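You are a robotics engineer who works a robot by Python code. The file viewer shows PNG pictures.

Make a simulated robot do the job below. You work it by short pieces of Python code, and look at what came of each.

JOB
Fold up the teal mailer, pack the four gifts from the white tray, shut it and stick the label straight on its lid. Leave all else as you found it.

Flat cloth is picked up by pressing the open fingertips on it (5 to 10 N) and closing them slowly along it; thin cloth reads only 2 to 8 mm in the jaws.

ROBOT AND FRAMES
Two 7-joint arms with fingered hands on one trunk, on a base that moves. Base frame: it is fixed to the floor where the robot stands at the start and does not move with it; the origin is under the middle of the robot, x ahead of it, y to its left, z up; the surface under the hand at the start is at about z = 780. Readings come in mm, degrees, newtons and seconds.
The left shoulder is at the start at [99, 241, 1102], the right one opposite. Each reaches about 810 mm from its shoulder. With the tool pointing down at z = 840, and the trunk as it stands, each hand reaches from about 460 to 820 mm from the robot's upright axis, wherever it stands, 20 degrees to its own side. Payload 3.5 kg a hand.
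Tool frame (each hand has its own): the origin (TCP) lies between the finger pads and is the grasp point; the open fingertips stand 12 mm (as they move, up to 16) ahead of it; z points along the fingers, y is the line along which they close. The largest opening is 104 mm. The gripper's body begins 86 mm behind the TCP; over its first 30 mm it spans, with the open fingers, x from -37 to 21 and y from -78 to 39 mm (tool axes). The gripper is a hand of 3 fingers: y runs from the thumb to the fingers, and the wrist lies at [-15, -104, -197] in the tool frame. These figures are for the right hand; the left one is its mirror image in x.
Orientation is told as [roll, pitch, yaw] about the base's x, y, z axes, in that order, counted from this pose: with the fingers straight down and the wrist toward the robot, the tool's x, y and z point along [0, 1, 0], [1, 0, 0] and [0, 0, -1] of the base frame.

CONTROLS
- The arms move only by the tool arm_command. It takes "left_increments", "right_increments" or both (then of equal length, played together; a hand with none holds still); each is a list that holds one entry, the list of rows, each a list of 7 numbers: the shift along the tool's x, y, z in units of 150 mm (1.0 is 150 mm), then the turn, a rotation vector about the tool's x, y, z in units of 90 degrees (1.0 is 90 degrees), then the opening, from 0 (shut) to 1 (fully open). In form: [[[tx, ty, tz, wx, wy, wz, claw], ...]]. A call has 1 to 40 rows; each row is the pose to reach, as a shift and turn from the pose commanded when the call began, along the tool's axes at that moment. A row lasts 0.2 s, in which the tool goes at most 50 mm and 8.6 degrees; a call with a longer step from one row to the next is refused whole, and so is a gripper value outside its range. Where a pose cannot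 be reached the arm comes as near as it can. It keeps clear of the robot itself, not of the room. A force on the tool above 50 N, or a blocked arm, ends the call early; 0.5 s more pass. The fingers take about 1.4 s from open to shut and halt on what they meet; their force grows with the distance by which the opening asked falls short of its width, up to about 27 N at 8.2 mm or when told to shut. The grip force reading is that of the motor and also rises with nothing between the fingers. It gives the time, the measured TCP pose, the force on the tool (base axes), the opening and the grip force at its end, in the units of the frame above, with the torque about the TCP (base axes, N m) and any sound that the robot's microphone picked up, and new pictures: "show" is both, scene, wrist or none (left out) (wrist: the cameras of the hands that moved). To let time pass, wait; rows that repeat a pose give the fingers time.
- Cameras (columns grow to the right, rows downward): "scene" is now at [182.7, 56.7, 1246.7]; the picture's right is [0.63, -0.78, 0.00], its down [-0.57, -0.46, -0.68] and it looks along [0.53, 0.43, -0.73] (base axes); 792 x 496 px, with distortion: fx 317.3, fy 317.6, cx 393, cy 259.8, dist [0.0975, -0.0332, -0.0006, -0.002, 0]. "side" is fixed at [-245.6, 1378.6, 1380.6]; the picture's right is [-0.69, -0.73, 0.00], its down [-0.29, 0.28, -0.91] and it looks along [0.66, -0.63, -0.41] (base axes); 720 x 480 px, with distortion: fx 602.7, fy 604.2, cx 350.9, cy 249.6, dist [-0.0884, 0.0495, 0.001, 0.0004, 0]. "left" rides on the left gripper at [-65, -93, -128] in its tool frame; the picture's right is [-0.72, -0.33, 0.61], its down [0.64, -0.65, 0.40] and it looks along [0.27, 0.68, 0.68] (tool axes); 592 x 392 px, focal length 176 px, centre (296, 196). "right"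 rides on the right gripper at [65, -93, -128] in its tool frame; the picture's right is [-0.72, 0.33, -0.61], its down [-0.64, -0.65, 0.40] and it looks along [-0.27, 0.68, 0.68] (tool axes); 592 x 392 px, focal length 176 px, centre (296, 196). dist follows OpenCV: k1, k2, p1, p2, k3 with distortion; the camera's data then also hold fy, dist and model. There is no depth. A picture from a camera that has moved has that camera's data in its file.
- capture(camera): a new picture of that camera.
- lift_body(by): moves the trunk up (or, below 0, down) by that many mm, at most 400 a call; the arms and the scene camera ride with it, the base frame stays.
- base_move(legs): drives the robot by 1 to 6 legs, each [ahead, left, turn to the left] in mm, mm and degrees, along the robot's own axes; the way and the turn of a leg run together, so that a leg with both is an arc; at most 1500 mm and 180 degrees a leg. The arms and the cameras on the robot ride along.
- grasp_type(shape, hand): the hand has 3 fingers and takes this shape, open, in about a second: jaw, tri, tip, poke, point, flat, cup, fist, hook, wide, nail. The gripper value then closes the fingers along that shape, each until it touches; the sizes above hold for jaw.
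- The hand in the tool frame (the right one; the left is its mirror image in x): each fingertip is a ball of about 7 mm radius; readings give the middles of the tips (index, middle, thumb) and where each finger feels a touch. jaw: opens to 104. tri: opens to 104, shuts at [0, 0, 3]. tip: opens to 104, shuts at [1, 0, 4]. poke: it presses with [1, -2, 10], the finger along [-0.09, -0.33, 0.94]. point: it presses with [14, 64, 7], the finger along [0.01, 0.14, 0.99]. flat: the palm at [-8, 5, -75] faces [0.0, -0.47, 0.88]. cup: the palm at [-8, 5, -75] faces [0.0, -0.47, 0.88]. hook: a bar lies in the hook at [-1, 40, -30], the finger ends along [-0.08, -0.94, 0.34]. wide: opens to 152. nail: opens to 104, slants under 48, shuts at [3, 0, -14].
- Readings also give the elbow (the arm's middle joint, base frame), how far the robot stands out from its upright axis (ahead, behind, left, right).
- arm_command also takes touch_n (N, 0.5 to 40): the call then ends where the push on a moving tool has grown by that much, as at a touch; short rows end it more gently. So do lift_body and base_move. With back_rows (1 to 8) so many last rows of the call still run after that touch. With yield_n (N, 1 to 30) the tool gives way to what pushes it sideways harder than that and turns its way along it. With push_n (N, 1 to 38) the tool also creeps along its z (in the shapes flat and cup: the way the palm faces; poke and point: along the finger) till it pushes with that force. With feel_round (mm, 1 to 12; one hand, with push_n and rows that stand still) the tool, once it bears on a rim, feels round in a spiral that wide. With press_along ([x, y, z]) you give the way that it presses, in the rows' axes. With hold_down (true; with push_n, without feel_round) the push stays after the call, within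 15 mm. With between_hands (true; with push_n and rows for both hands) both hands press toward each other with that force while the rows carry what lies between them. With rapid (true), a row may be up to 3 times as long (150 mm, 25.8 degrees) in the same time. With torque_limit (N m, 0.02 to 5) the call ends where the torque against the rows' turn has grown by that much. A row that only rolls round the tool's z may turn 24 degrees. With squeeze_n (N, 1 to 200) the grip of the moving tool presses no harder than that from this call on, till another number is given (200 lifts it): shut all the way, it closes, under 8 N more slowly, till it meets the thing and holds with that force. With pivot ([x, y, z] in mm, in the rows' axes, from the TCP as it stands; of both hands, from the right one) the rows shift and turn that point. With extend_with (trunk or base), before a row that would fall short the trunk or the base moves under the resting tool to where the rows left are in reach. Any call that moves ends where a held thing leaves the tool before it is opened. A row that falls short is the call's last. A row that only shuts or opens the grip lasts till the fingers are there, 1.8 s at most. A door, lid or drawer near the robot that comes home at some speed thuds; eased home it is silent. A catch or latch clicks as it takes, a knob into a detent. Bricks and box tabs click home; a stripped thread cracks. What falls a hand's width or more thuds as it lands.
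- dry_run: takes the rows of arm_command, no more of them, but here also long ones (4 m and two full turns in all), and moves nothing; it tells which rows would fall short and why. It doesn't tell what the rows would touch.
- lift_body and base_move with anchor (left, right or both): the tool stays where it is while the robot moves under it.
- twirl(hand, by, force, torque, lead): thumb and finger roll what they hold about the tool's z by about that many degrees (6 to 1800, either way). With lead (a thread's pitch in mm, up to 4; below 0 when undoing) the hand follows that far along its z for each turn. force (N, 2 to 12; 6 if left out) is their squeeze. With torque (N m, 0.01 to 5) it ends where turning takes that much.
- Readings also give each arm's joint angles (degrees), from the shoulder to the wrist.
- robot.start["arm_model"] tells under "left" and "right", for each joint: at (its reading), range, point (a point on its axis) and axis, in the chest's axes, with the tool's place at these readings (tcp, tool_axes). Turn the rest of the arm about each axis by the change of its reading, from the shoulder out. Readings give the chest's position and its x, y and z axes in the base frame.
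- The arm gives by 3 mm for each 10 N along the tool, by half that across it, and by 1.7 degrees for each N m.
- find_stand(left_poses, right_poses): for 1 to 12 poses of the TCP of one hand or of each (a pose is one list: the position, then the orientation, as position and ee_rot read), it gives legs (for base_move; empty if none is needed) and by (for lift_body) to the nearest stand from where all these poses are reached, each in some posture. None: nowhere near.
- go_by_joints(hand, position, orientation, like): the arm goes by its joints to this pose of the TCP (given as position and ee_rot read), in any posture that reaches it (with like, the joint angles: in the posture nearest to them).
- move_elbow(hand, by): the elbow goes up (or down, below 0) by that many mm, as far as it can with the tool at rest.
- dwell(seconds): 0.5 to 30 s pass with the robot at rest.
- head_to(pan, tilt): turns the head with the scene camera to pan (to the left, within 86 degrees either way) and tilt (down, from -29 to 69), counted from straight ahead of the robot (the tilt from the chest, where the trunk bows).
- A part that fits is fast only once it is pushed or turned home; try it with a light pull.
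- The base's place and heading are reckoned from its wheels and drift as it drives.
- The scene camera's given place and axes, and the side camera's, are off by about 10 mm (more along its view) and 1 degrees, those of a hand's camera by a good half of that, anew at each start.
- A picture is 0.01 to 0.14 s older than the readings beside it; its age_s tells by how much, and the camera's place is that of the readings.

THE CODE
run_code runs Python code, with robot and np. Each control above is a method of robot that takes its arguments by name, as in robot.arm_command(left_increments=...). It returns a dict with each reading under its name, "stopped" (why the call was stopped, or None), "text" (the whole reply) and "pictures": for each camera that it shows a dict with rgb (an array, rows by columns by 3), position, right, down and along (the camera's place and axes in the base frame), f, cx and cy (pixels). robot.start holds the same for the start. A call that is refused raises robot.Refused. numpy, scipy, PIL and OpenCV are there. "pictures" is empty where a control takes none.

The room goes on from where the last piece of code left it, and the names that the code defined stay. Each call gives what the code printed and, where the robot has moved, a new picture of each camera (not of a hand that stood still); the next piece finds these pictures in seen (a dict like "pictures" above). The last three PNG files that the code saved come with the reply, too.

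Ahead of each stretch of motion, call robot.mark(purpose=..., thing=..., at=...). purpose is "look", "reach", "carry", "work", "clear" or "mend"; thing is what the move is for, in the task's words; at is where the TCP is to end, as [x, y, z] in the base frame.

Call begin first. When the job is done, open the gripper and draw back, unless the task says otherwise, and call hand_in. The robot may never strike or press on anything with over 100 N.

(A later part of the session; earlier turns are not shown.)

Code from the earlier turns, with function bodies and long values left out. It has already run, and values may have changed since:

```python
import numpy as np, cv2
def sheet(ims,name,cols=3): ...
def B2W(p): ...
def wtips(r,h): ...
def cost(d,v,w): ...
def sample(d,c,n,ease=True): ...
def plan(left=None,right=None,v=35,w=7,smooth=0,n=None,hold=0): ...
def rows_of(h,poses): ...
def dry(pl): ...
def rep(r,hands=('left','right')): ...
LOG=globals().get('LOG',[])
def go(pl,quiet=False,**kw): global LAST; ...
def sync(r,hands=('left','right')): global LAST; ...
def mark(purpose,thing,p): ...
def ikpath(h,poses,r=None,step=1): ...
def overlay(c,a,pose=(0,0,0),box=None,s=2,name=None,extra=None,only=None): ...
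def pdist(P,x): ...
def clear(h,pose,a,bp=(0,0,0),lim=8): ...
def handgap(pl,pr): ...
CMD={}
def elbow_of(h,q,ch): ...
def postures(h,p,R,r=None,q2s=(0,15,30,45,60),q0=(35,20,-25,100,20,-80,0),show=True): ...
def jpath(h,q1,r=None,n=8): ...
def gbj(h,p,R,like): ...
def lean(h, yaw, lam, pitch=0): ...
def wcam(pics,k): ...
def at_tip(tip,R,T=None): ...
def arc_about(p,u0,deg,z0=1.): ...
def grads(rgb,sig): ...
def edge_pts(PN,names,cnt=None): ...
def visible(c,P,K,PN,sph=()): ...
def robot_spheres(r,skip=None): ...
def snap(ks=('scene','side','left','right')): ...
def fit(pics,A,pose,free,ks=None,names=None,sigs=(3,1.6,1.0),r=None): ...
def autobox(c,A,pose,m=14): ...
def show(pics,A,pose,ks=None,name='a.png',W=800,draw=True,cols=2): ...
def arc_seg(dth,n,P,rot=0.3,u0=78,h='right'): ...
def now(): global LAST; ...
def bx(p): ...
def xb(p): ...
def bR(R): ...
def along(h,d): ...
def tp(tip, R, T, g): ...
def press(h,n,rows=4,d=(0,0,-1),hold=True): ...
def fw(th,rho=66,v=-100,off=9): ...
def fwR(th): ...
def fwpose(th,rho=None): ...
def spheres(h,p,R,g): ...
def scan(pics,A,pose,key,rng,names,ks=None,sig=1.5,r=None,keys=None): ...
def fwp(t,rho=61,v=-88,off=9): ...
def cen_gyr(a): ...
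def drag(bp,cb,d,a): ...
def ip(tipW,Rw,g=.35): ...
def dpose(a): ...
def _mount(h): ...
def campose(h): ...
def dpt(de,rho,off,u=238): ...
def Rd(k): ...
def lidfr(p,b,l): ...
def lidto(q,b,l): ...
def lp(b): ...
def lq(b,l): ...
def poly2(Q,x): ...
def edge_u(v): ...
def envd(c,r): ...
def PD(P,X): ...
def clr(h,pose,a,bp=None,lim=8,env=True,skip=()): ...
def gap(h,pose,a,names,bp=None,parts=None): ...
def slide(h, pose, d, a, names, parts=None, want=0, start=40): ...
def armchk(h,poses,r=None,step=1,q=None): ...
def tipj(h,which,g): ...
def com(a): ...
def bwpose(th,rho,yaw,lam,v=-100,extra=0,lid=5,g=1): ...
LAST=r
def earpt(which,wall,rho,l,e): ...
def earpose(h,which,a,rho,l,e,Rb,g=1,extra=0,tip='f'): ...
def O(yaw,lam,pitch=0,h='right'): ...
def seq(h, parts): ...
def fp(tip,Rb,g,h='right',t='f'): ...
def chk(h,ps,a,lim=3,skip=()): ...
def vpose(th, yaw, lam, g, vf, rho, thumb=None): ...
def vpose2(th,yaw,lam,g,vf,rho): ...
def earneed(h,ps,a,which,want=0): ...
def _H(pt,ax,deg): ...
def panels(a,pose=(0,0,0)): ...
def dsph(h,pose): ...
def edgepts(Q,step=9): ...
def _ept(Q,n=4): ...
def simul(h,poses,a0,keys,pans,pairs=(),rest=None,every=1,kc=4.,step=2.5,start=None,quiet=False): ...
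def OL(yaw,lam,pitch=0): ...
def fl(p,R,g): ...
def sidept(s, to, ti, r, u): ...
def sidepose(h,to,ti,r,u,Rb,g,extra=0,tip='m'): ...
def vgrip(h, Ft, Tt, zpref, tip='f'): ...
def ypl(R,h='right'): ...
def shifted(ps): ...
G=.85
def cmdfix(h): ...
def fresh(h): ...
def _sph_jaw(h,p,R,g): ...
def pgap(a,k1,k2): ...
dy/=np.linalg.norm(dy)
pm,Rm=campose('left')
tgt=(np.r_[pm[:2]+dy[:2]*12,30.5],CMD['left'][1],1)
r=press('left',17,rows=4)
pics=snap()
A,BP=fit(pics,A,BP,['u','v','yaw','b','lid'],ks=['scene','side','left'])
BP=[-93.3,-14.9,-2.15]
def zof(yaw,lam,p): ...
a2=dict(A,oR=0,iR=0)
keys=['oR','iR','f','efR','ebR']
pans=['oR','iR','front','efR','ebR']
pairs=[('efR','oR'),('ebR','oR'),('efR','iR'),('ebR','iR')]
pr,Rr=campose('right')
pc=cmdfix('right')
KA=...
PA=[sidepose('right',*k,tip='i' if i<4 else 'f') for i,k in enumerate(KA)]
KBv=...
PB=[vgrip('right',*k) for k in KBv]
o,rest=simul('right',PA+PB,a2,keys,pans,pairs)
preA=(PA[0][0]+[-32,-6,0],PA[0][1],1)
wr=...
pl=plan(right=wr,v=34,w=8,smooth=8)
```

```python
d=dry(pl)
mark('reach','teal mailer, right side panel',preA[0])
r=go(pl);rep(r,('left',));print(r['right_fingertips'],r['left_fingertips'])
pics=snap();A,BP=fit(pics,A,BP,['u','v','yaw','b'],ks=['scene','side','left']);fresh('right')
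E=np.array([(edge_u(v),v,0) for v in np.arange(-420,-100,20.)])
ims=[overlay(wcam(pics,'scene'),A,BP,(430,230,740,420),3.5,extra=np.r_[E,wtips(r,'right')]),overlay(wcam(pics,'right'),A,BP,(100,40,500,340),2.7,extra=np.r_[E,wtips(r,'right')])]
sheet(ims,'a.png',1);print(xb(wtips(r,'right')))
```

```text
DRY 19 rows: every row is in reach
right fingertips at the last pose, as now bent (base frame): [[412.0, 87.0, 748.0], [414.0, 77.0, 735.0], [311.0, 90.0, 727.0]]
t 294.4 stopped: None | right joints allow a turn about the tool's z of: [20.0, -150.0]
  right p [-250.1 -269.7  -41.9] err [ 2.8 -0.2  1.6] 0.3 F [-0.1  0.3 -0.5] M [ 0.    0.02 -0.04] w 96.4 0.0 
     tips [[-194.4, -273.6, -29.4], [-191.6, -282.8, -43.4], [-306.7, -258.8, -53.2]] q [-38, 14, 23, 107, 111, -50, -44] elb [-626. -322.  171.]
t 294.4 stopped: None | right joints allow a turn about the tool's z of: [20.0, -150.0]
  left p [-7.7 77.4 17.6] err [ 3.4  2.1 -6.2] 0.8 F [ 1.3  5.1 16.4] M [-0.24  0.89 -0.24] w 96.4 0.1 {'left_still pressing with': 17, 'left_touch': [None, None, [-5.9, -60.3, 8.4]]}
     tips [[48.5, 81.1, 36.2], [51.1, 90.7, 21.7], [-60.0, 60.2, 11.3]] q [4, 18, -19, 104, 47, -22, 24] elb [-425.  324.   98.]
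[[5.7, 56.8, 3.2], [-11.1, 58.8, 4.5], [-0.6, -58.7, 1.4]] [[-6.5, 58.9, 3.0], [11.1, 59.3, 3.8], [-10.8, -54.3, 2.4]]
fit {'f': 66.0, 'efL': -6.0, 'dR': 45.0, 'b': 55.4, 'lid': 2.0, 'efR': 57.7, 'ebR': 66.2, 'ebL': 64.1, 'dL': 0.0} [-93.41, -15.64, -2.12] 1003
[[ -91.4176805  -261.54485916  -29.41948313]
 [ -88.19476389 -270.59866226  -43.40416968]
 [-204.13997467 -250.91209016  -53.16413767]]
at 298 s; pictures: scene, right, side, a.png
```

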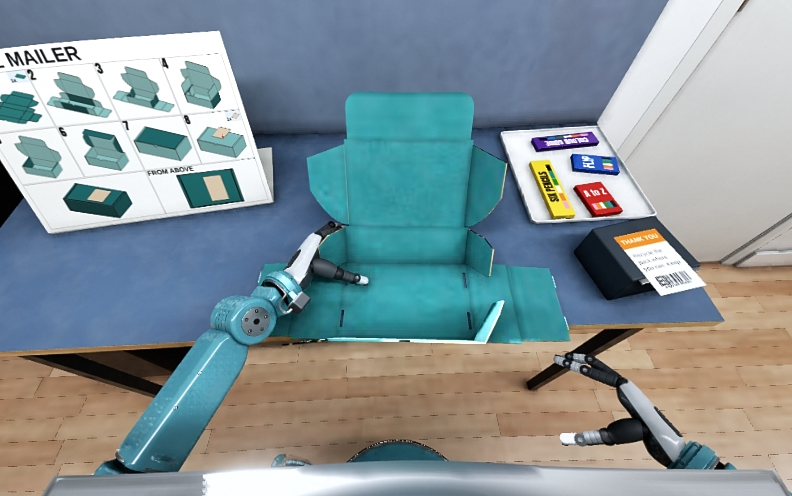

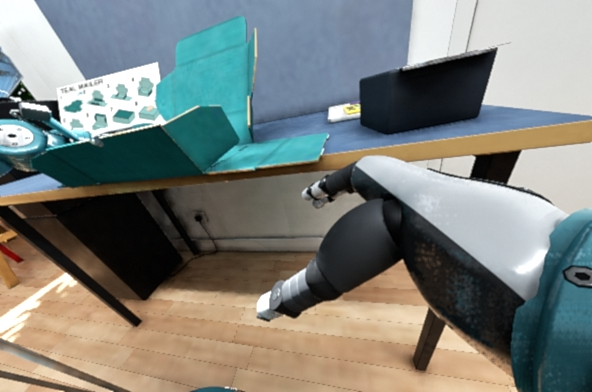

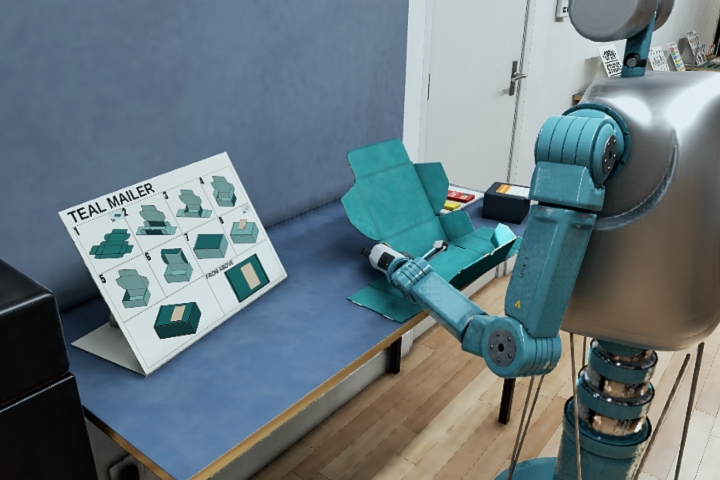

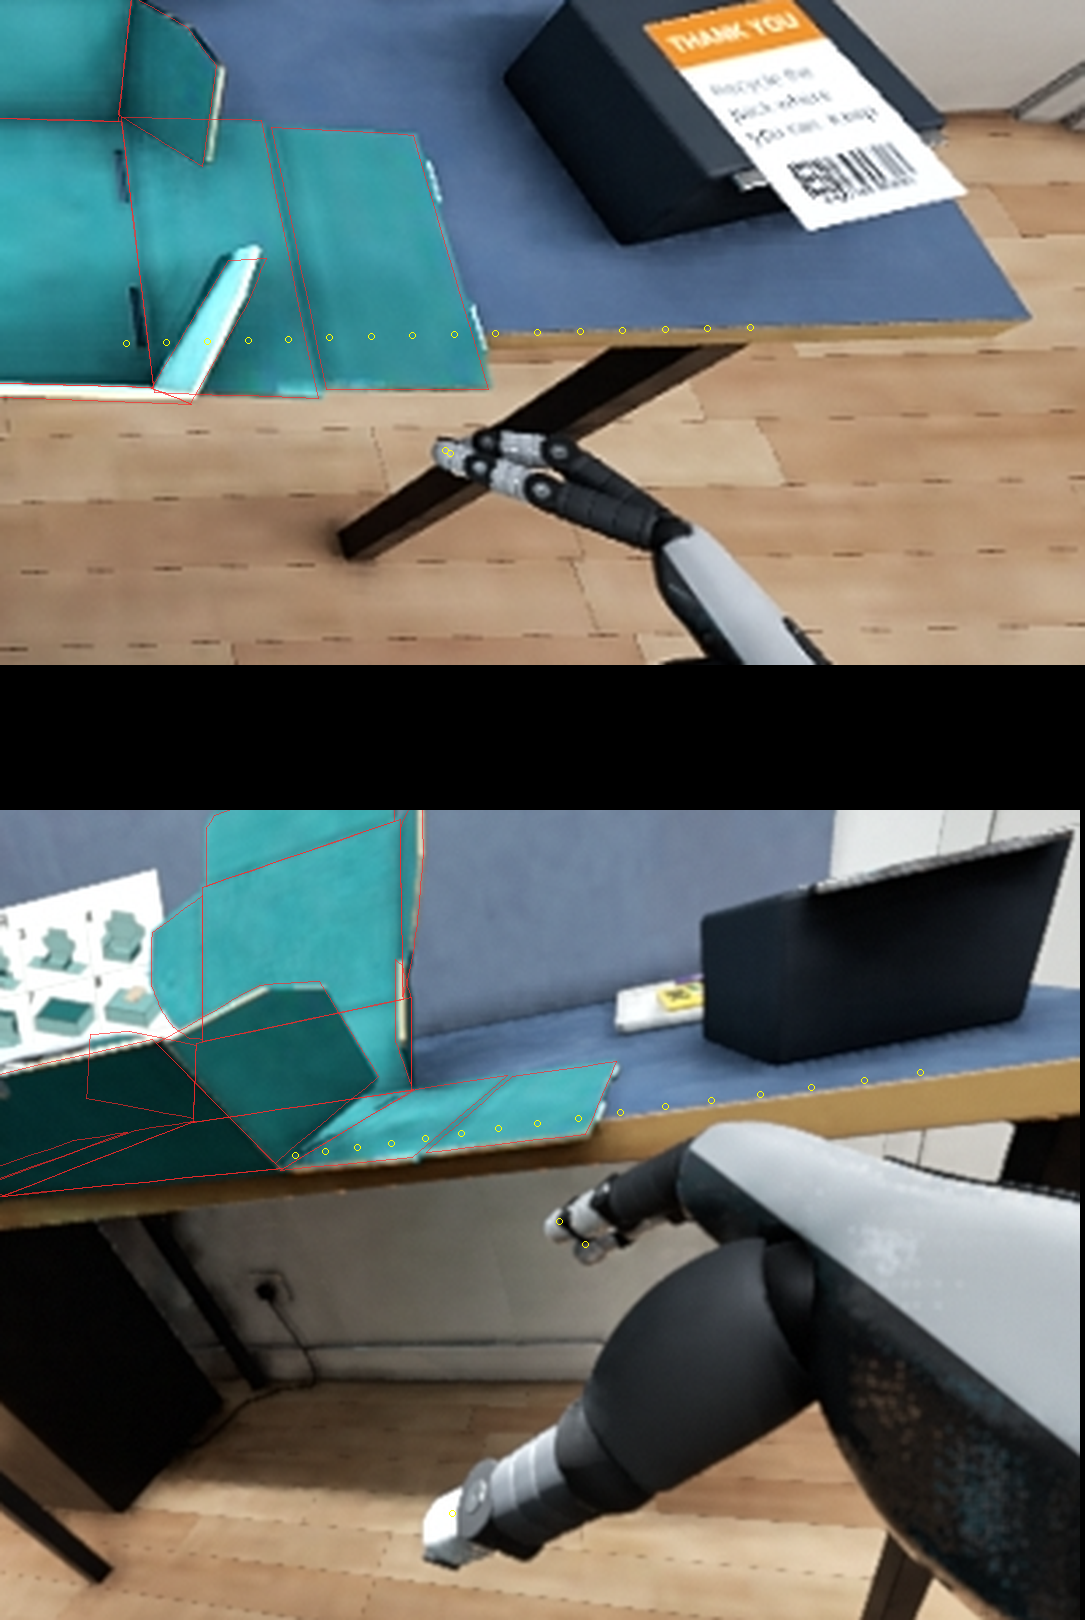

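```python
KA=[(0,0,56,-58,O(-8,-55,10),1,6),(6,5,54,-58,O(-8,-55,10),1,0),(18,15,46,-52,O(-6,-55,12),.95,0),(34,22,36,-39,O(0,-52,18),.85,0),(50,27,27,-24,O(8,-46,25),.72,0),(65,33,22,-10,O(18,-40,32),.62,0),(76,40,21,-4,O(26,-33,38),.56,0)]
PA=[sidepose('right',*k,tip='i' if i<4 else 'f') for i,k in enumerate(KA)]
ps=seq('right',[([PA[0]],14,4,0,0),(PA[1:5],15,5,3,0)])
chk('right',ps[:8],dict(A,oR=0),lim=7,skip=('iR',));d=dry({'right':ps})
mark('work','teal mailer, raise the right side wall',PA[4][0])
r=go({'right':ps});rep(r,('left',))
pics=snap();A['oR']=52.;A['iR']=22.;A['efR']=68.
A,BP=fit(pics,A,BP,['oR','iR','u','v','yaw'],ks=['scene','side','right'],sigs=(4,2.5,1.4));show(pics,A,BP)
```

```text
2 [-116. -253.  -42.] {'finger/table': 6.3}
  3 [-116. -253.  -34.] {'finger/table': 6.3}
  4 [-116. -254.  -19.] {'finger/table': 6.3}
  5 [-114. -251.   -5.] {'finger/table': 4.7}
  6 [-111. -246.    9.] {'finger/table': 5.9}
DRY 14 rows: every row is in reach
right fingertips at the last pose, as now bent (base frame): [[489.0, 171.0, 879.0], [498.0, 161.0, 868.0], [388.0, 144.0, 827.0]]
t 303.3 stopped: None | right joints allow a turn about the tool's z of: [40.0, -180.0]
  right p [-167.2 -209.3   72.5] err [-0.7 -0.  -0. ] 0.4 F [-0.  -1.3 -0.8] M [ 0.    0.02 -0.02] w 59.8 0.0 {'right_touch': [[9.9, 41.8, 10.5], None, None]}
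     tips [[-133.5, -199.1, 90.2], [-127.9, -210.0, 78.9], [-202.0, -209.3, 54.2]] q [-29, 25, 16, 128, 95, -43, -27] elb [-577. -378.  158.]
t 303.3 stopped: None | right joints allow a turn about the tool's z of: [40.0, -180.0]
  left p [-7.6 77.2 17.7] err [ 3.6  1.8 -6.1] 0.7 F [ 2.9  5.2 15.3] M [-0.23  0.86 -0.25] w 96.4 0.0 {'left_still pressing with': 17, 'left_touch': [None, None, [-5.9, -60.2, 6.4]]}
     tips [[48.6, 80.9, 36.4], [51.3, 90.5, 21.9], [-59.8, 60.0, 11.3]] q [4, 18, -19, 104, 47, -22, 24] elb [-425.  324.   98.]
fit {'f': 66.0, 'efL': -6.0, 'dR': 45.0, 'b': 55.4, 'lid': 2.0, 'efR': 68.0, 'ebR': 66.2, 'ebL': 64.1, 'dL': 0.0, 'oR': 47.0, 'iR': 25.3} [-92.27, -15.05, -1.59] 1240
at 305 s; pictures: scene, right, side, a.png
```

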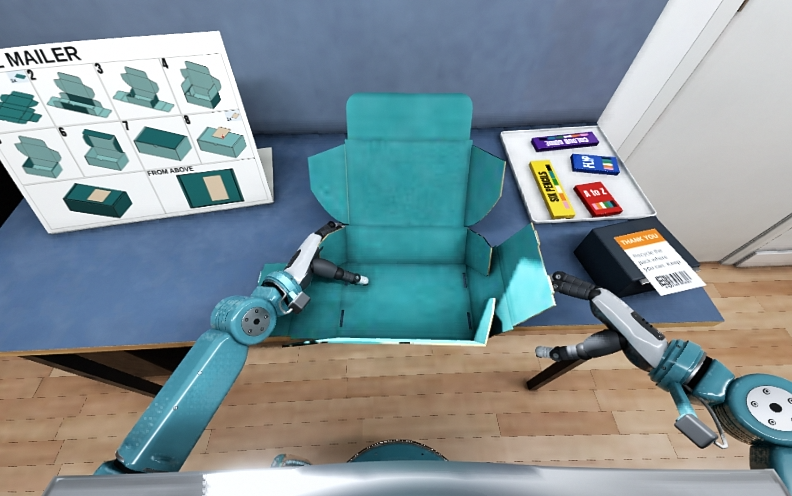

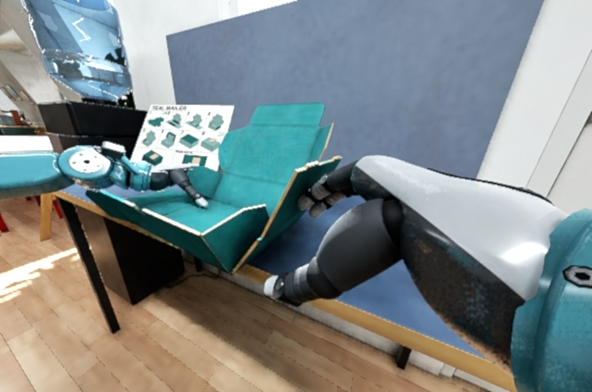

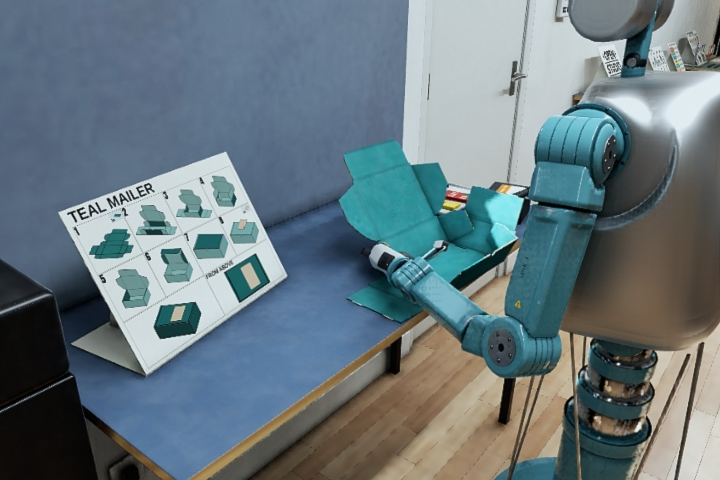

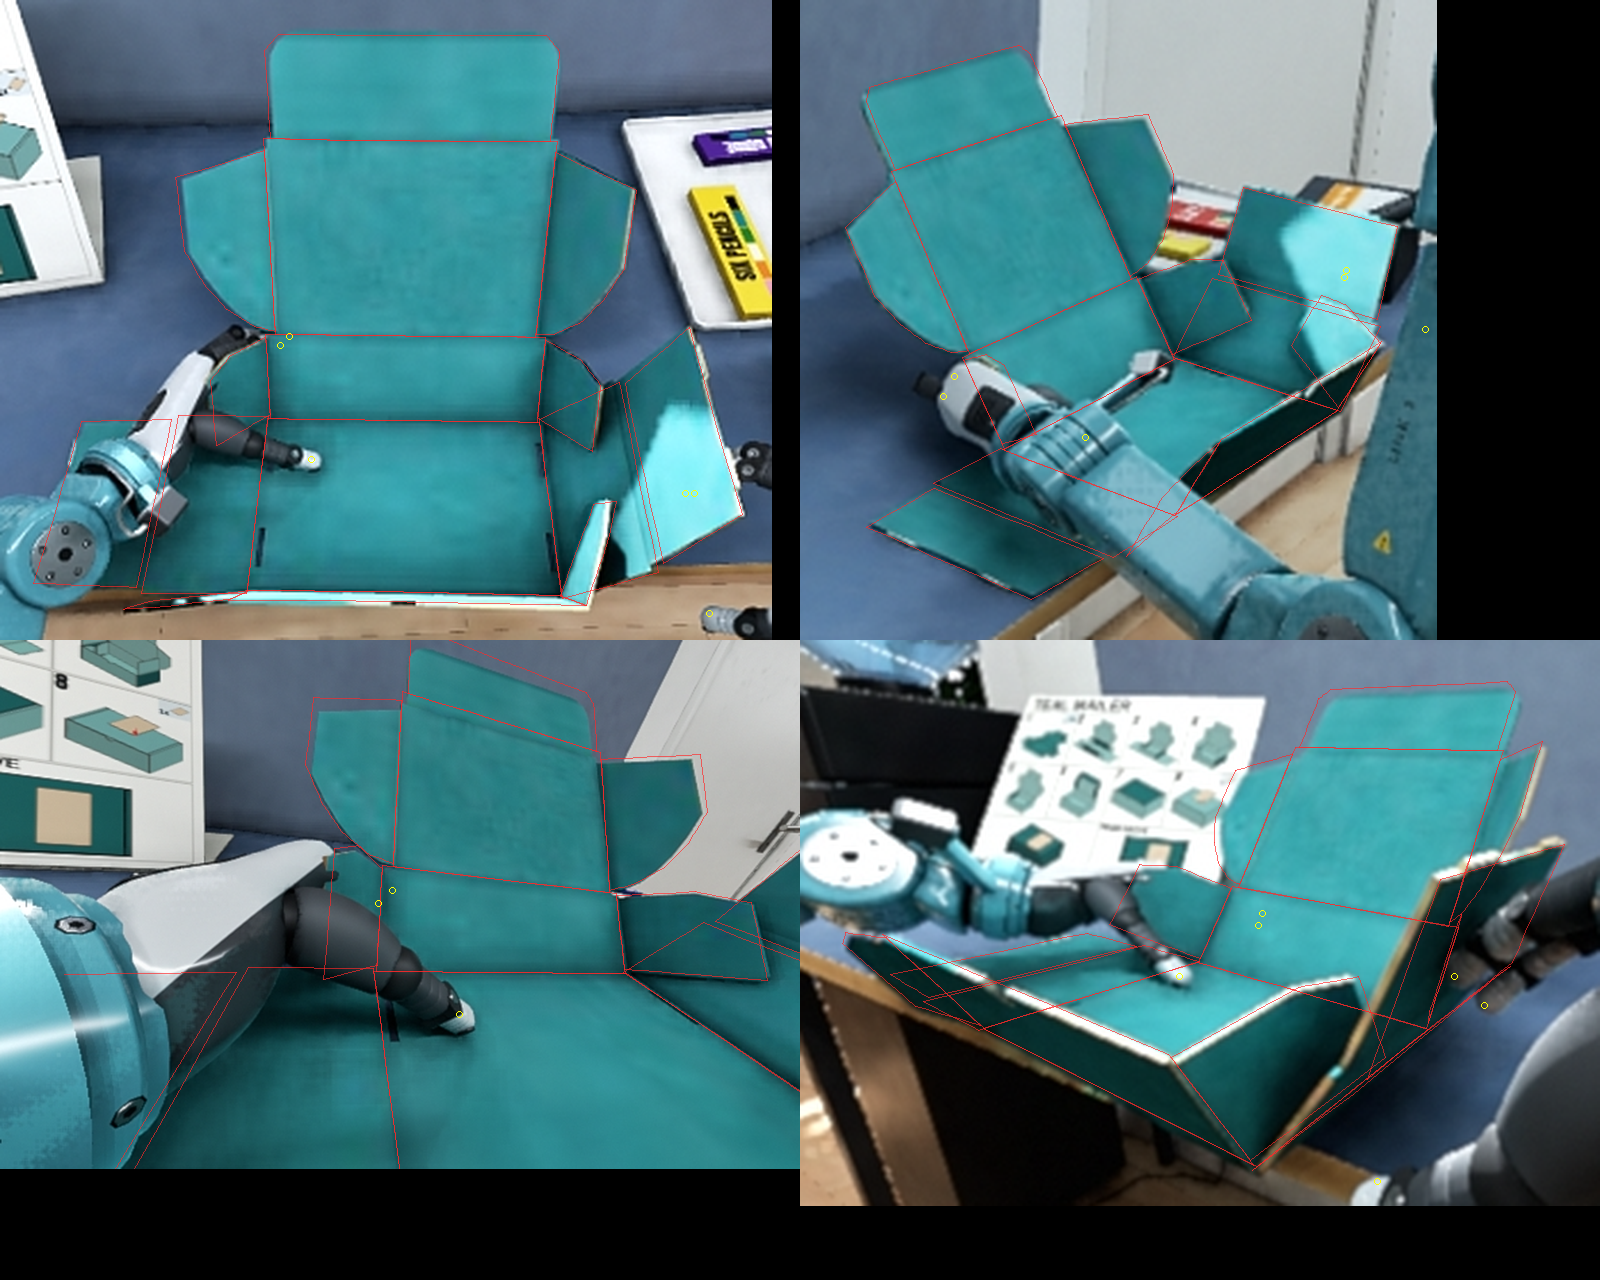

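```python
print(LAST['right_fingertips'],CMD['right'][2]);print(LAST['text'])
for l in LOG[-16:]:
    print(l['clock'],l['right_grip_width'],l['right_fingertips'],l['left_grip_width'],l['left_fingertips'])
```

```text
[[5.8, 38.8, 3.6], [-10.9, 38.1, 3.9], [1.0, -39.1, 4.2]] 0.72
clock: 303.3
left_position: [568.3, 454.7, 797.5]
left_ee_rot: [-56.7, -14.8, 15.9]
left_ft_force: [2.3, 5.5, 15.3]
left_still pressing with: 17
left_moment: [-0.32, 0.83, -0.25]
left_grip_width: 96.4
left_grasp_force: 0.0
left_shape: jaw
left_fingertips: [[-6.5, 58.9, 3.0], [11.1, 59.3, 3.8], [-10.8, -54.3, 2.4]]
left_touch: [-, -, [-5.9, -60.2, 6.4]]
left_joint angles: [4.3, 17.9, -18.7, 103.8, 46.7, -22.0, 24.4]
left_elbow: [127.9, 656.9, 878.2]
right_position: [439.4, 153.1, 852.3]
right_ee_rot: [45.8, -24.7, 12.0]
right_ft_force: [0.1, -1.3, -0.8]
right_moment: [0.0, 0.02, -0.02]
right_grip_width: 59.8
right_grasp_force: 0.0
right_shape: jaw
right_fingertips: [[5.8, 38.8, 3.6], [-10.9, 38.1, 3.9], [1.0, -39.1, 4.2]]
right_touch: [[9.9, 41.8, 10.5], -, -]
right_joint angles: [-29.0, 25.2, 16.4, 127.5, 95.0, -42.7, -27.4]
right_elbow: [49.5, -56.9, 937.9]
right joints allow a turn about the tool's z of: [40.0, -180.0]
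trunk travel left (down, up): [-265.0, 489.0]
robot x, y, heading: [81.0, 326.9, 5.3]
stands out: [567.0, 240.0, 391.0, 442.0]
chest position: [136.5, 331.9, 1170.8]
chest axes: [[0.983, 0.095, -0.1572], [-0.0962, 0.9954, -0.0001], [0.1565, 0.0153, 0.9876]]
head pan, tilt: [0.0, 55.9]
204.7 96.8 [[6.3, 57.1, 3.4], [-12.0, 59.2, 4.2], [1.2, -58.7, 1.9]] 101.0 [[-2.7, 57.7, 1.5], [11.2, 59.3, 3.8], [3.5, -61.3, 1.1]]
211.4 95.4 [[6.0, 57.3, 2.8], [-12.0, 59.2, 4.2], [0.0, -58.5, 1.7]] 95.9 [[-6.0, 54.1, 3.7], [11.2, 59.3, 3.8], [0.1, -58.8, 1.0]]
218.5 96.9 [[5.9, 54.7, 4.1], [-12.0, 59.2, 4.2], [2.0, -59.2, 2.1]] 96.4 [[-5.8, 52.8, 3.7], [11.2, 59.3, 3.8], [2.3, -57.6, -0.1]]
227.5 85.5 [[7.7, 50.1, 4.4], [-11.5, 46.7, 3.7], [-0.1, -52.2, 3.3]] 96.5 [[-5.5, 53.7, 3.8], [11.2, 59.3, 3.8], [2.3, -57.6, -0.1]]
233.5 87.0 [[6.5, 51.0, 3.9], [-7.0, 51.8, 3.3], [-0.1, -52.2, 3.3]] 96.1 [[-6.4, 53.5, 4.0], [11.2, 59.3, 3.8], [2.1, -57.2, 1.6]]
243.1 87.2 [[6.5, 51.0, 3.9], [-11.5, 52.0, 3.8], [-0.1, -52.2, 3.3]] 95.7 [[-6.4, 52.7, 4.4], [11.2, 59.3, 3.8], [2.3, -57.6, 0.2]]
257.3 87.2 [[6.5, 51.0, 3.9], [-11.5, 52.0, 3.8], [-0.1, -52.2, 3.3]] 97.8 [[-5.8, 56.9, 3.1], [11.2, 59.3, 3.8], [0.3, -60.2, 0.9]]
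259.0 88.9 [[6.5, 51.0, 3.9], [-11.5, 52.0, 3.8], [-0.5, -54.6, 2.8]] 97.8 [[-5.8, 56.9, 3.1], [11.2, 59.3, 3.8], [0.3, -60.2, 0.9]]
269.9 88.9 [[6.5, 51.0, 3.9], [-11.5, 52.0, 3.8], [-0.2, -52.7, 2.7]] 95.3 [[-5.8, 58.8, 1.6], [10.4, 59.5, 2.8], [0.3, -60.2, 0.9]]
277.4 89.4 [[5.9, 49.9, 4.0], [-11.5, 52.0, 3.8], [-0.2, -52.7, 2.7]] 93.2 [[-5.8, 56.0, 3.7], [10.7, 53.3, 4.8], [0.5, -54.1, 2.4]]
279.3 88.2 [[6.0, 51.2, 4.3], [-11.5, 52.0, 3.8], [-0.2, -52.7, 2.7]] 93.4 [[-5.7, 54.4, 3.4], [10.7, 53.3, 4.8], [-6.4, -56.5, 3.1]]
281.2 89.3 [[6.0, 51.2, 4.3], [-11.5, 52.0, 3.8], [-0.2, -52.7, 2.7]] 101.4 [[-6.1, 50.1, 5.3], [11.1, 59.3, 3.8], [-3.8, -62.3, 0.9]]
282.5 88.8 [[6.0, 51.2, 4.3], [-11.5, 52.0, 3.8], [-0.1, -52.6, 3.2]] 91.1 [[-5.5, 53.0, 4.4], [11.1, 59.3, 3.8], [4.1, -55.1, 1.2]]
284.0 89.0 [[6.0, 51.2, 4.3], [-11.5, 52.0, 3.8], [-0.2, -52.8, 3.0]] 92.0 [[-6.3, 60.3, 2.2], [11.1, 59.3, 3.8], [-5.3, -54.4, 1.0]]
294.4 96.4 [[5.7, 56.8, 3.2], [-11.1, 58.8, 4.5], [-0.6, -58.7, 1.4]] 96.4 [[-6.5, 58.9, 3.0], [11.1, 59.3, 3.8], [-10.8, -54.3, 2.4]]
303.3 59.8 [[5.8, 38.8, 3.6], [-10.9, 38.1, 3.9], [1.0, -39.1, 4.2]] 96.4 [[-6.5, 58.9, 3.0], [11.1, 59.3, 3.8], [-10.8, -54.3, 2.4]]
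at 305 s; pictures: none, as the robot has not moved
```

```python
BP=[-93.0,-15.2,-1.9]
def setg(ps,g): return [(p,R,g) for p,R,_ in ps]
def vfix(h,Tt,Ft,zpref,g):
    # thumb tip at Tt, fingers toward Ft, fixed model opening g
    Tt=np.array(Tt,float);y=np.array(Ft,float)-Tt;y/=np.linalg.norm(y)
    return vgrip(h,Tt+y*(15.1+104*g),Tt,zpref)
gm=.6
PA2=[sidepose('right',*k,tip='f') for k in [(64,32,22,-10,O(18,-42,32),gm,0),(75,39,21,-4,O(25,-35,38),gm,0)]]
PB=[vfix('right',(-50,-141,57),(2,-117,110),zof(30,-30,40),gm),vfix('right',(-48,-129,57),(2,-99,108),zof(36,-26,38),gm)]
c_=CMD['right'];CMD['right']=(c_[0],c_[1],gm)
ps=seq('right',[(PA2+PB,10,4,3,0)]);CMD['right']=c_
rest0=dict(A,oR=20,iR=0,efR=58,f=66,ebR=66)
o,rest=simul('right',ps,A,keys,pans,pairs,rest=rest0,start=(c_[0],c_[1],gm),every=2)
chk('right',ps,lambda i:o[i],lim=4,skip=('iR','oR'))
ps=setg(ps,.72);d=dry({'right':ps})
mark('work','teal mailer, roll the right inner wall over the ears',ps[-1][0])
r=go({'right':ps});rep(r,('left',));print(r['right_fingertips'])
pics=snap();A.update({k:o[-1][k] for k in keys})
A,BP=fit(pics,A,BP,['oR','iR','f','b','u','v','yaw'],ks=['scene','side','right'],sigs=(3,2,1.3));show(pics,A,BP)
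```

```text
0 [ -63. -192.   74.] 0.6 {'oR': 54, 'iR': 21, 'f': 65, 'efR': 67, 'ebR': 66} {'finger/iR': 1.2, 'efR/oR': 19.1}
2 [ -50. -180.   79.] 0.6 {'oR': 62, 'iR': 25, 'f': 65, 'efR': 72, 'ebR': 72} {'finger/iR': 1.5, 'efR/oR': 20.1, 'ebR/oR': 0.1}
4 [ -40. -165.   83.] 0.6 {'oR': 68, 'iR': 36, 'f': 65, 'efR': 75, 'ebR': 76} {'finger/iR': 1.8, 'efR/oR': 22.2, 'ebR/oR': 0.2}
6 [ -32. -148.   84.] 0.6 {'oR': 61, 'iR': 74, 'f': 65, 'efR': 71, 'ebR': 73} {'finger/iR': 1.9, 'efR/oR': 19.9, 'ebR/iR': 0.3}
8 [ -26. -129.   86.] 0.6 {'oR': 75, 'iR': 63, 'f': 66, 'efR': 80, 'ebR': 85} {'thumb/oR': 2.3, 'finger/iR': 1.7, 'efR/oR': 32.0, 'ebR/iR': 0.7}
10 [ -25. -115.   85.] 0.6 {'oR': 86, 'iR': 58, 'f': 71, 'efR': 88, 'ebR': 96} {'thumb/oR': 2.4, 'finger/iR': 1.9, 'efR/oR': 0.1, 'efR/iR': 1.4, 'ebR/iR': 1.0}
DRY 11 rows: every row is in reach
right fingertips at the last pose, as now bent (base frame): [[500.0, 264.0, 895.0], [512.0, 255.0, 888.0], [451.0, 220.0, 832.0]]
t 309.7 stopped: None | right joints allow a turn about the tool's z of: [50.0, -250.0]
  right p [-121.6 -130.6   85.1] err [-0.3 -0.9 -0.1] 0.5 F [-0.2 -2.7  0.4] M [ 0.13 -0.01 -0.08] w 76.2 0.1 {'right_touch': [[8.9, 48.9, 10.2], None, None]}
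     tips [[-96.0, -106.9, 114.9], [-84.4, -118.5, 108.7], [-150.0, -145.8, 51.8]] q [-12, 22, 2, 123, 92, -46, -49] elb [-508. -357.  116.]
t 309.7 stopped: None | right joints allow a turn about the tool's z of: [50.0, -250.0]
  left p [-8.  77.5 17.3] err [ 3.1  2.1 -6.5] 0.8 F [ 0.9  5.2 15.8] M [-0.24  0.94 -0.28] w 97.0 0.0 {'left_still pressing with': 17, 'left_touch': [None, None, [-6.0, -59.7, 7.6]]}
     tips [[48.2, 81.0, 35.9], [50.8, 90.6, 21.4], [-60.1, 60.3, 12.6]] q [4, 18, -19, 104, 47, -22, 24] elb [-423.  326.   97.]
[[6.0, 45.3, 4.4], [-11.5, 44.1, 3.6], [0.0, -46.2, 3.1]]
fit {'f': 64.1, 'efL': -6.0, 'dR': 45.0, 'b': 53.1, 'lid': 2.0, 'efR': 88.5, 'ebR': 96.4, 'ebL': 64.1, 'dL': 0.0, 'oR': 95.9, 'iR': 33.6} [-94.36, -14.17, -1.97] 1169
at 311 s; pictures: scene, right, side, a.png
```

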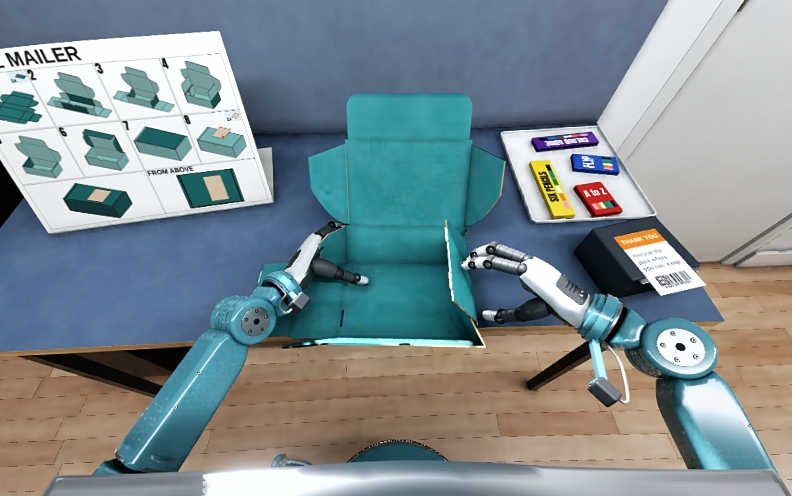

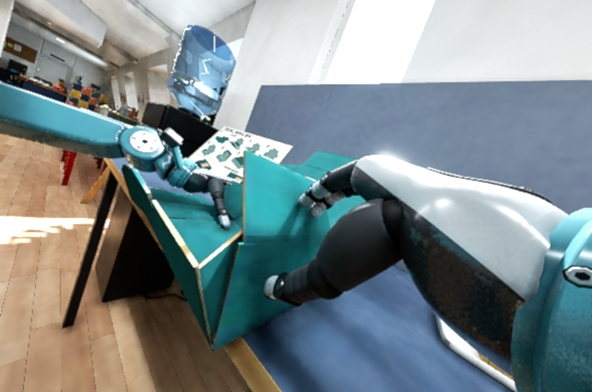

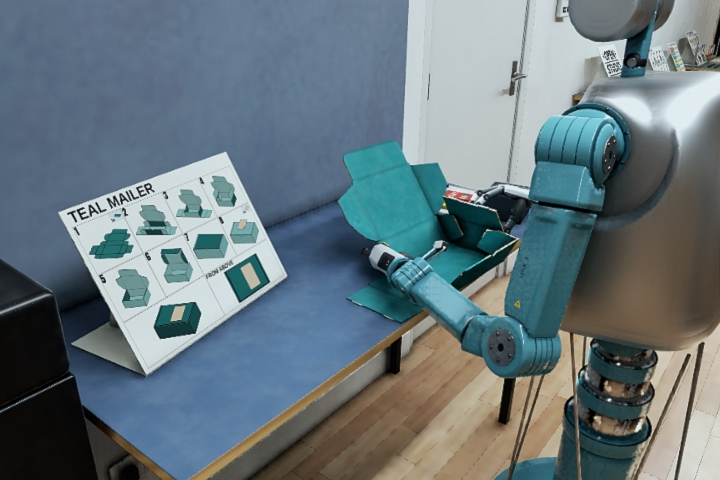

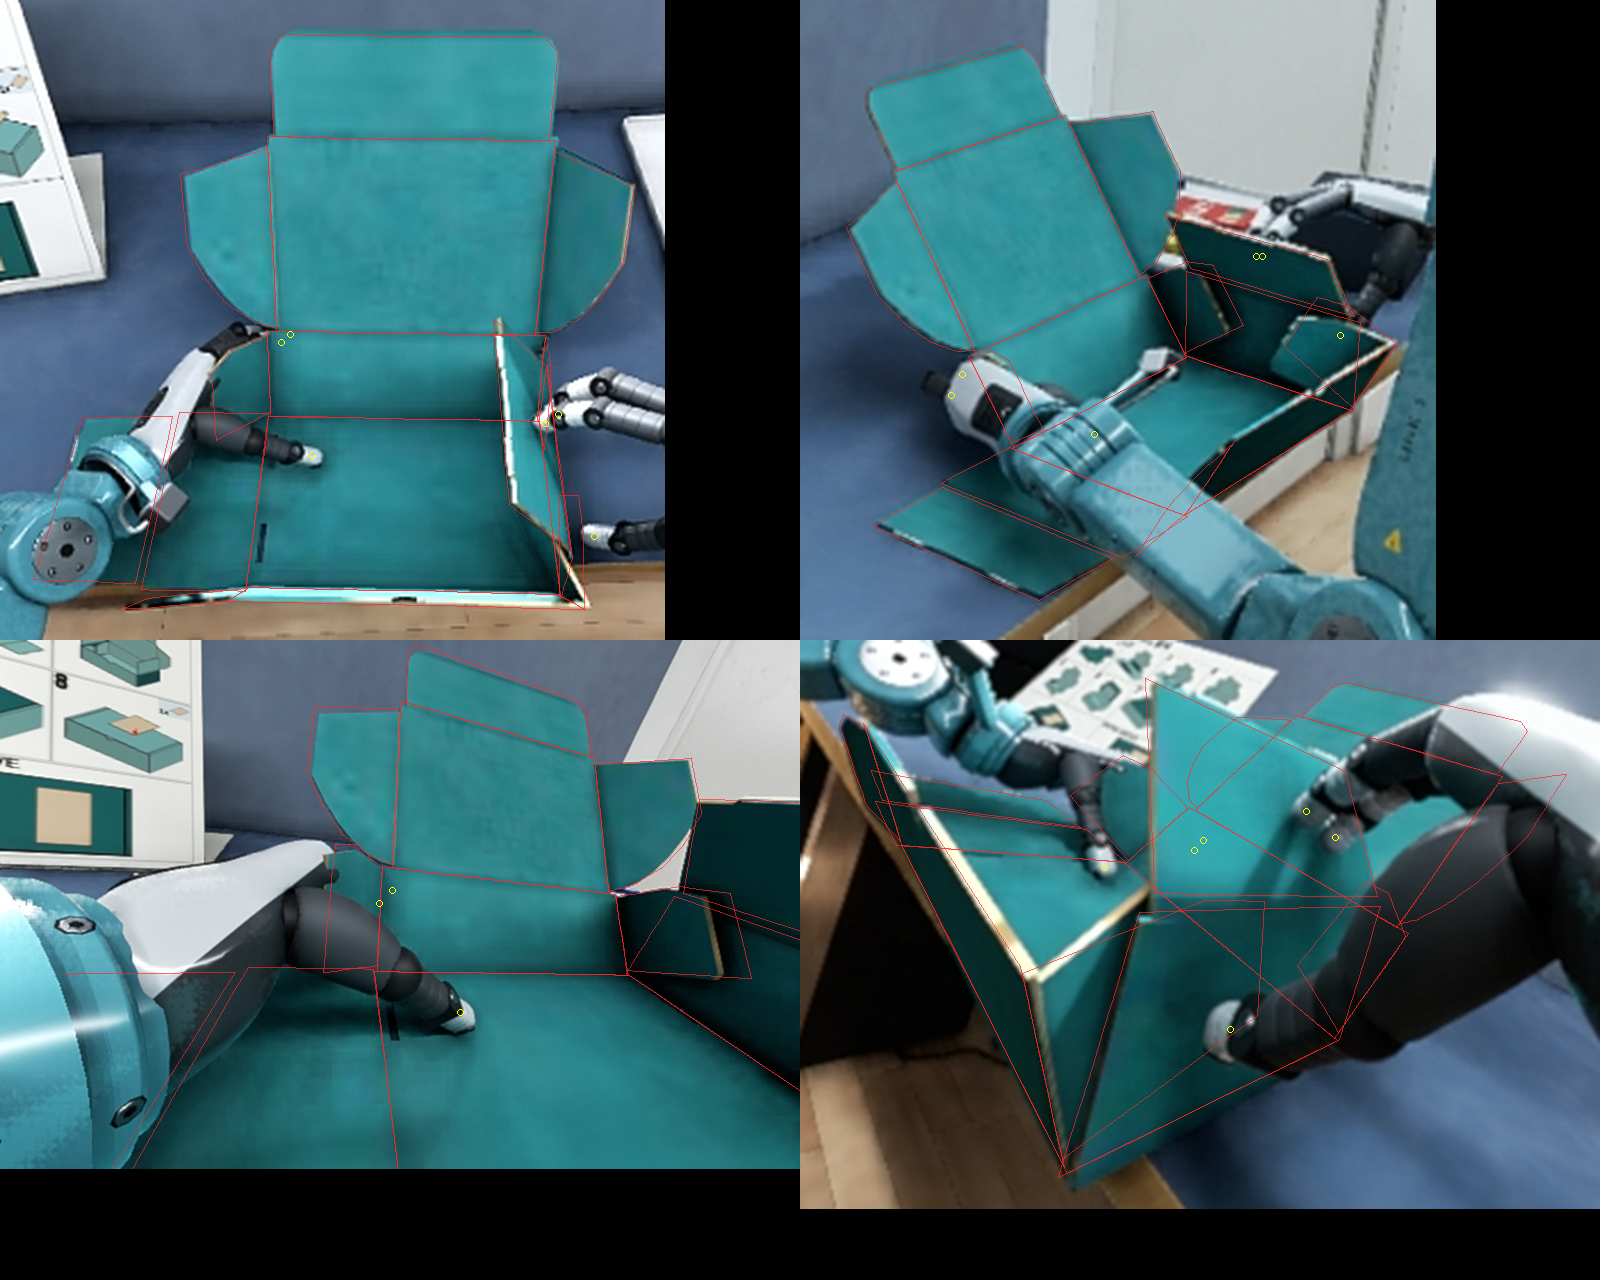

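```python
BP=[-93.8,-14.7,-2.0]
def vfi(h,It,Tt,zpref,g=None,tip='i'):
    # finger tip exactly at It, thumb toward Tt
    It=np.array(It,float);Tt=np.array(Tt,float);L=np.linalg.norm(It-Tt)
    if g is not None: Tt=It+(Tt-It)/L*(15.1+104*g)
    ps=vgrip(h,It,Tt,zpref,tip=tip);e=bx(It)-(ps[0]+ps[1]@tipj(h,tip,ps[2]));return (ps[0]+e,ps[1],ps[2])
print(xb(wtips(LAST,'right')),ypl(CMD['right'][1]))
k1=vfi('right',(-2,-90,110),(-55,-130,51),zof(35,-24,42),.72)
k2=vfi('right',(-2,-85,106),(-55,-126.5,48),zof(38,-20,40),.72)
for k in (k1,k2):print(ypl(k[1]),xb(k[0]+k[1]@tipj('right','t',.72)),xb(k[0]+k[1]@tipj('right','m',.72)),clr('right',k,dict(A,oR=90,iR=62),lim=5))
ps=seq('right',[([k1,k2],4,3,0,0)])
mark('work','teal mailer, roll the right inner wall over the ears',k2[0])
r=go({'right':ps});print(r['right_fingertips'],xb(wtips(r,'right')))
pics=snap();A.update(oR=91,iR=58,ebR=105,efR=92)
A,BP=fit(pics,A,BP,['oR','iR','f','b','ebR','efR'],ks=['scene','side','right','left'],sigs=(3,2,1.3));show(pics,A,BP)
```

```text
[[   0.9931788   -92.25091606  114.94785774]
 [  13.03660139 -103.38026543  108.66903978]
 [ -51.61023512 -132.94701966   51.80794963]] (33, 43, -28)
(32, 41, -26) [ -55.80802619 -130.61546871   50.09607343] [  10.35123309 -100.04975809  104.02510222] {'thumb/oR': 4.9, 'finger/iR': 4.2}
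(33, 40, -23) [ -55.79016673 -127.1244867    47.13111193] [ 10.27266626 -95.42033551 100.51836971] {'thumb/efR': 2.4, 'thumb/oR': 1.4, 'finger/iR': -1.5}
t 312.7 stopped: None | right joints allow a turn about the tool's z of: [40.0, -250.0]
  right p [-124.8 -123.7   80.4] err [ 0.2 -0.2  2.5] 0.4 F [-0.6 -2.1  3.2] M [ 0.2  -0.15 -0.06] w 77.0 0.0 {'right_touch': [[10.3, 49.0, 11.5], None, None]}
     tips [[-97.9, -99.1, 108.3], [-86.8, -111.6, 102.7], [-154.2, -139.8, 48.5]] q [-14, 22, 0, 127, 82, -42, -43] elb [-515. -352.  119.]
[[6.0, 45.3, 4.4], [-11.5, 44.1, 3.6], [0.0, -46.2, 3.1]] [[  -1.13090039  -84.52363916  108.34174755]
 [  10.36880701  -96.55707078  102.74860413]
 [ -56.02481659 -127.09120736   48.47021757]]
fit {'f': 63.6, 'efL': -6.0, 'dR': 45.0, 'b': 52.5, 'lid': 2.0, 'efR': 104.0, 'ebR': 98.4, 'ebL': 64.1, 'dL': 0.0, 'oR': 99.3, 'iR': 40.3} [-93.8, -14.7, -2.0] 1388
at 314 s; pictures: scene, right, side, a.png
```

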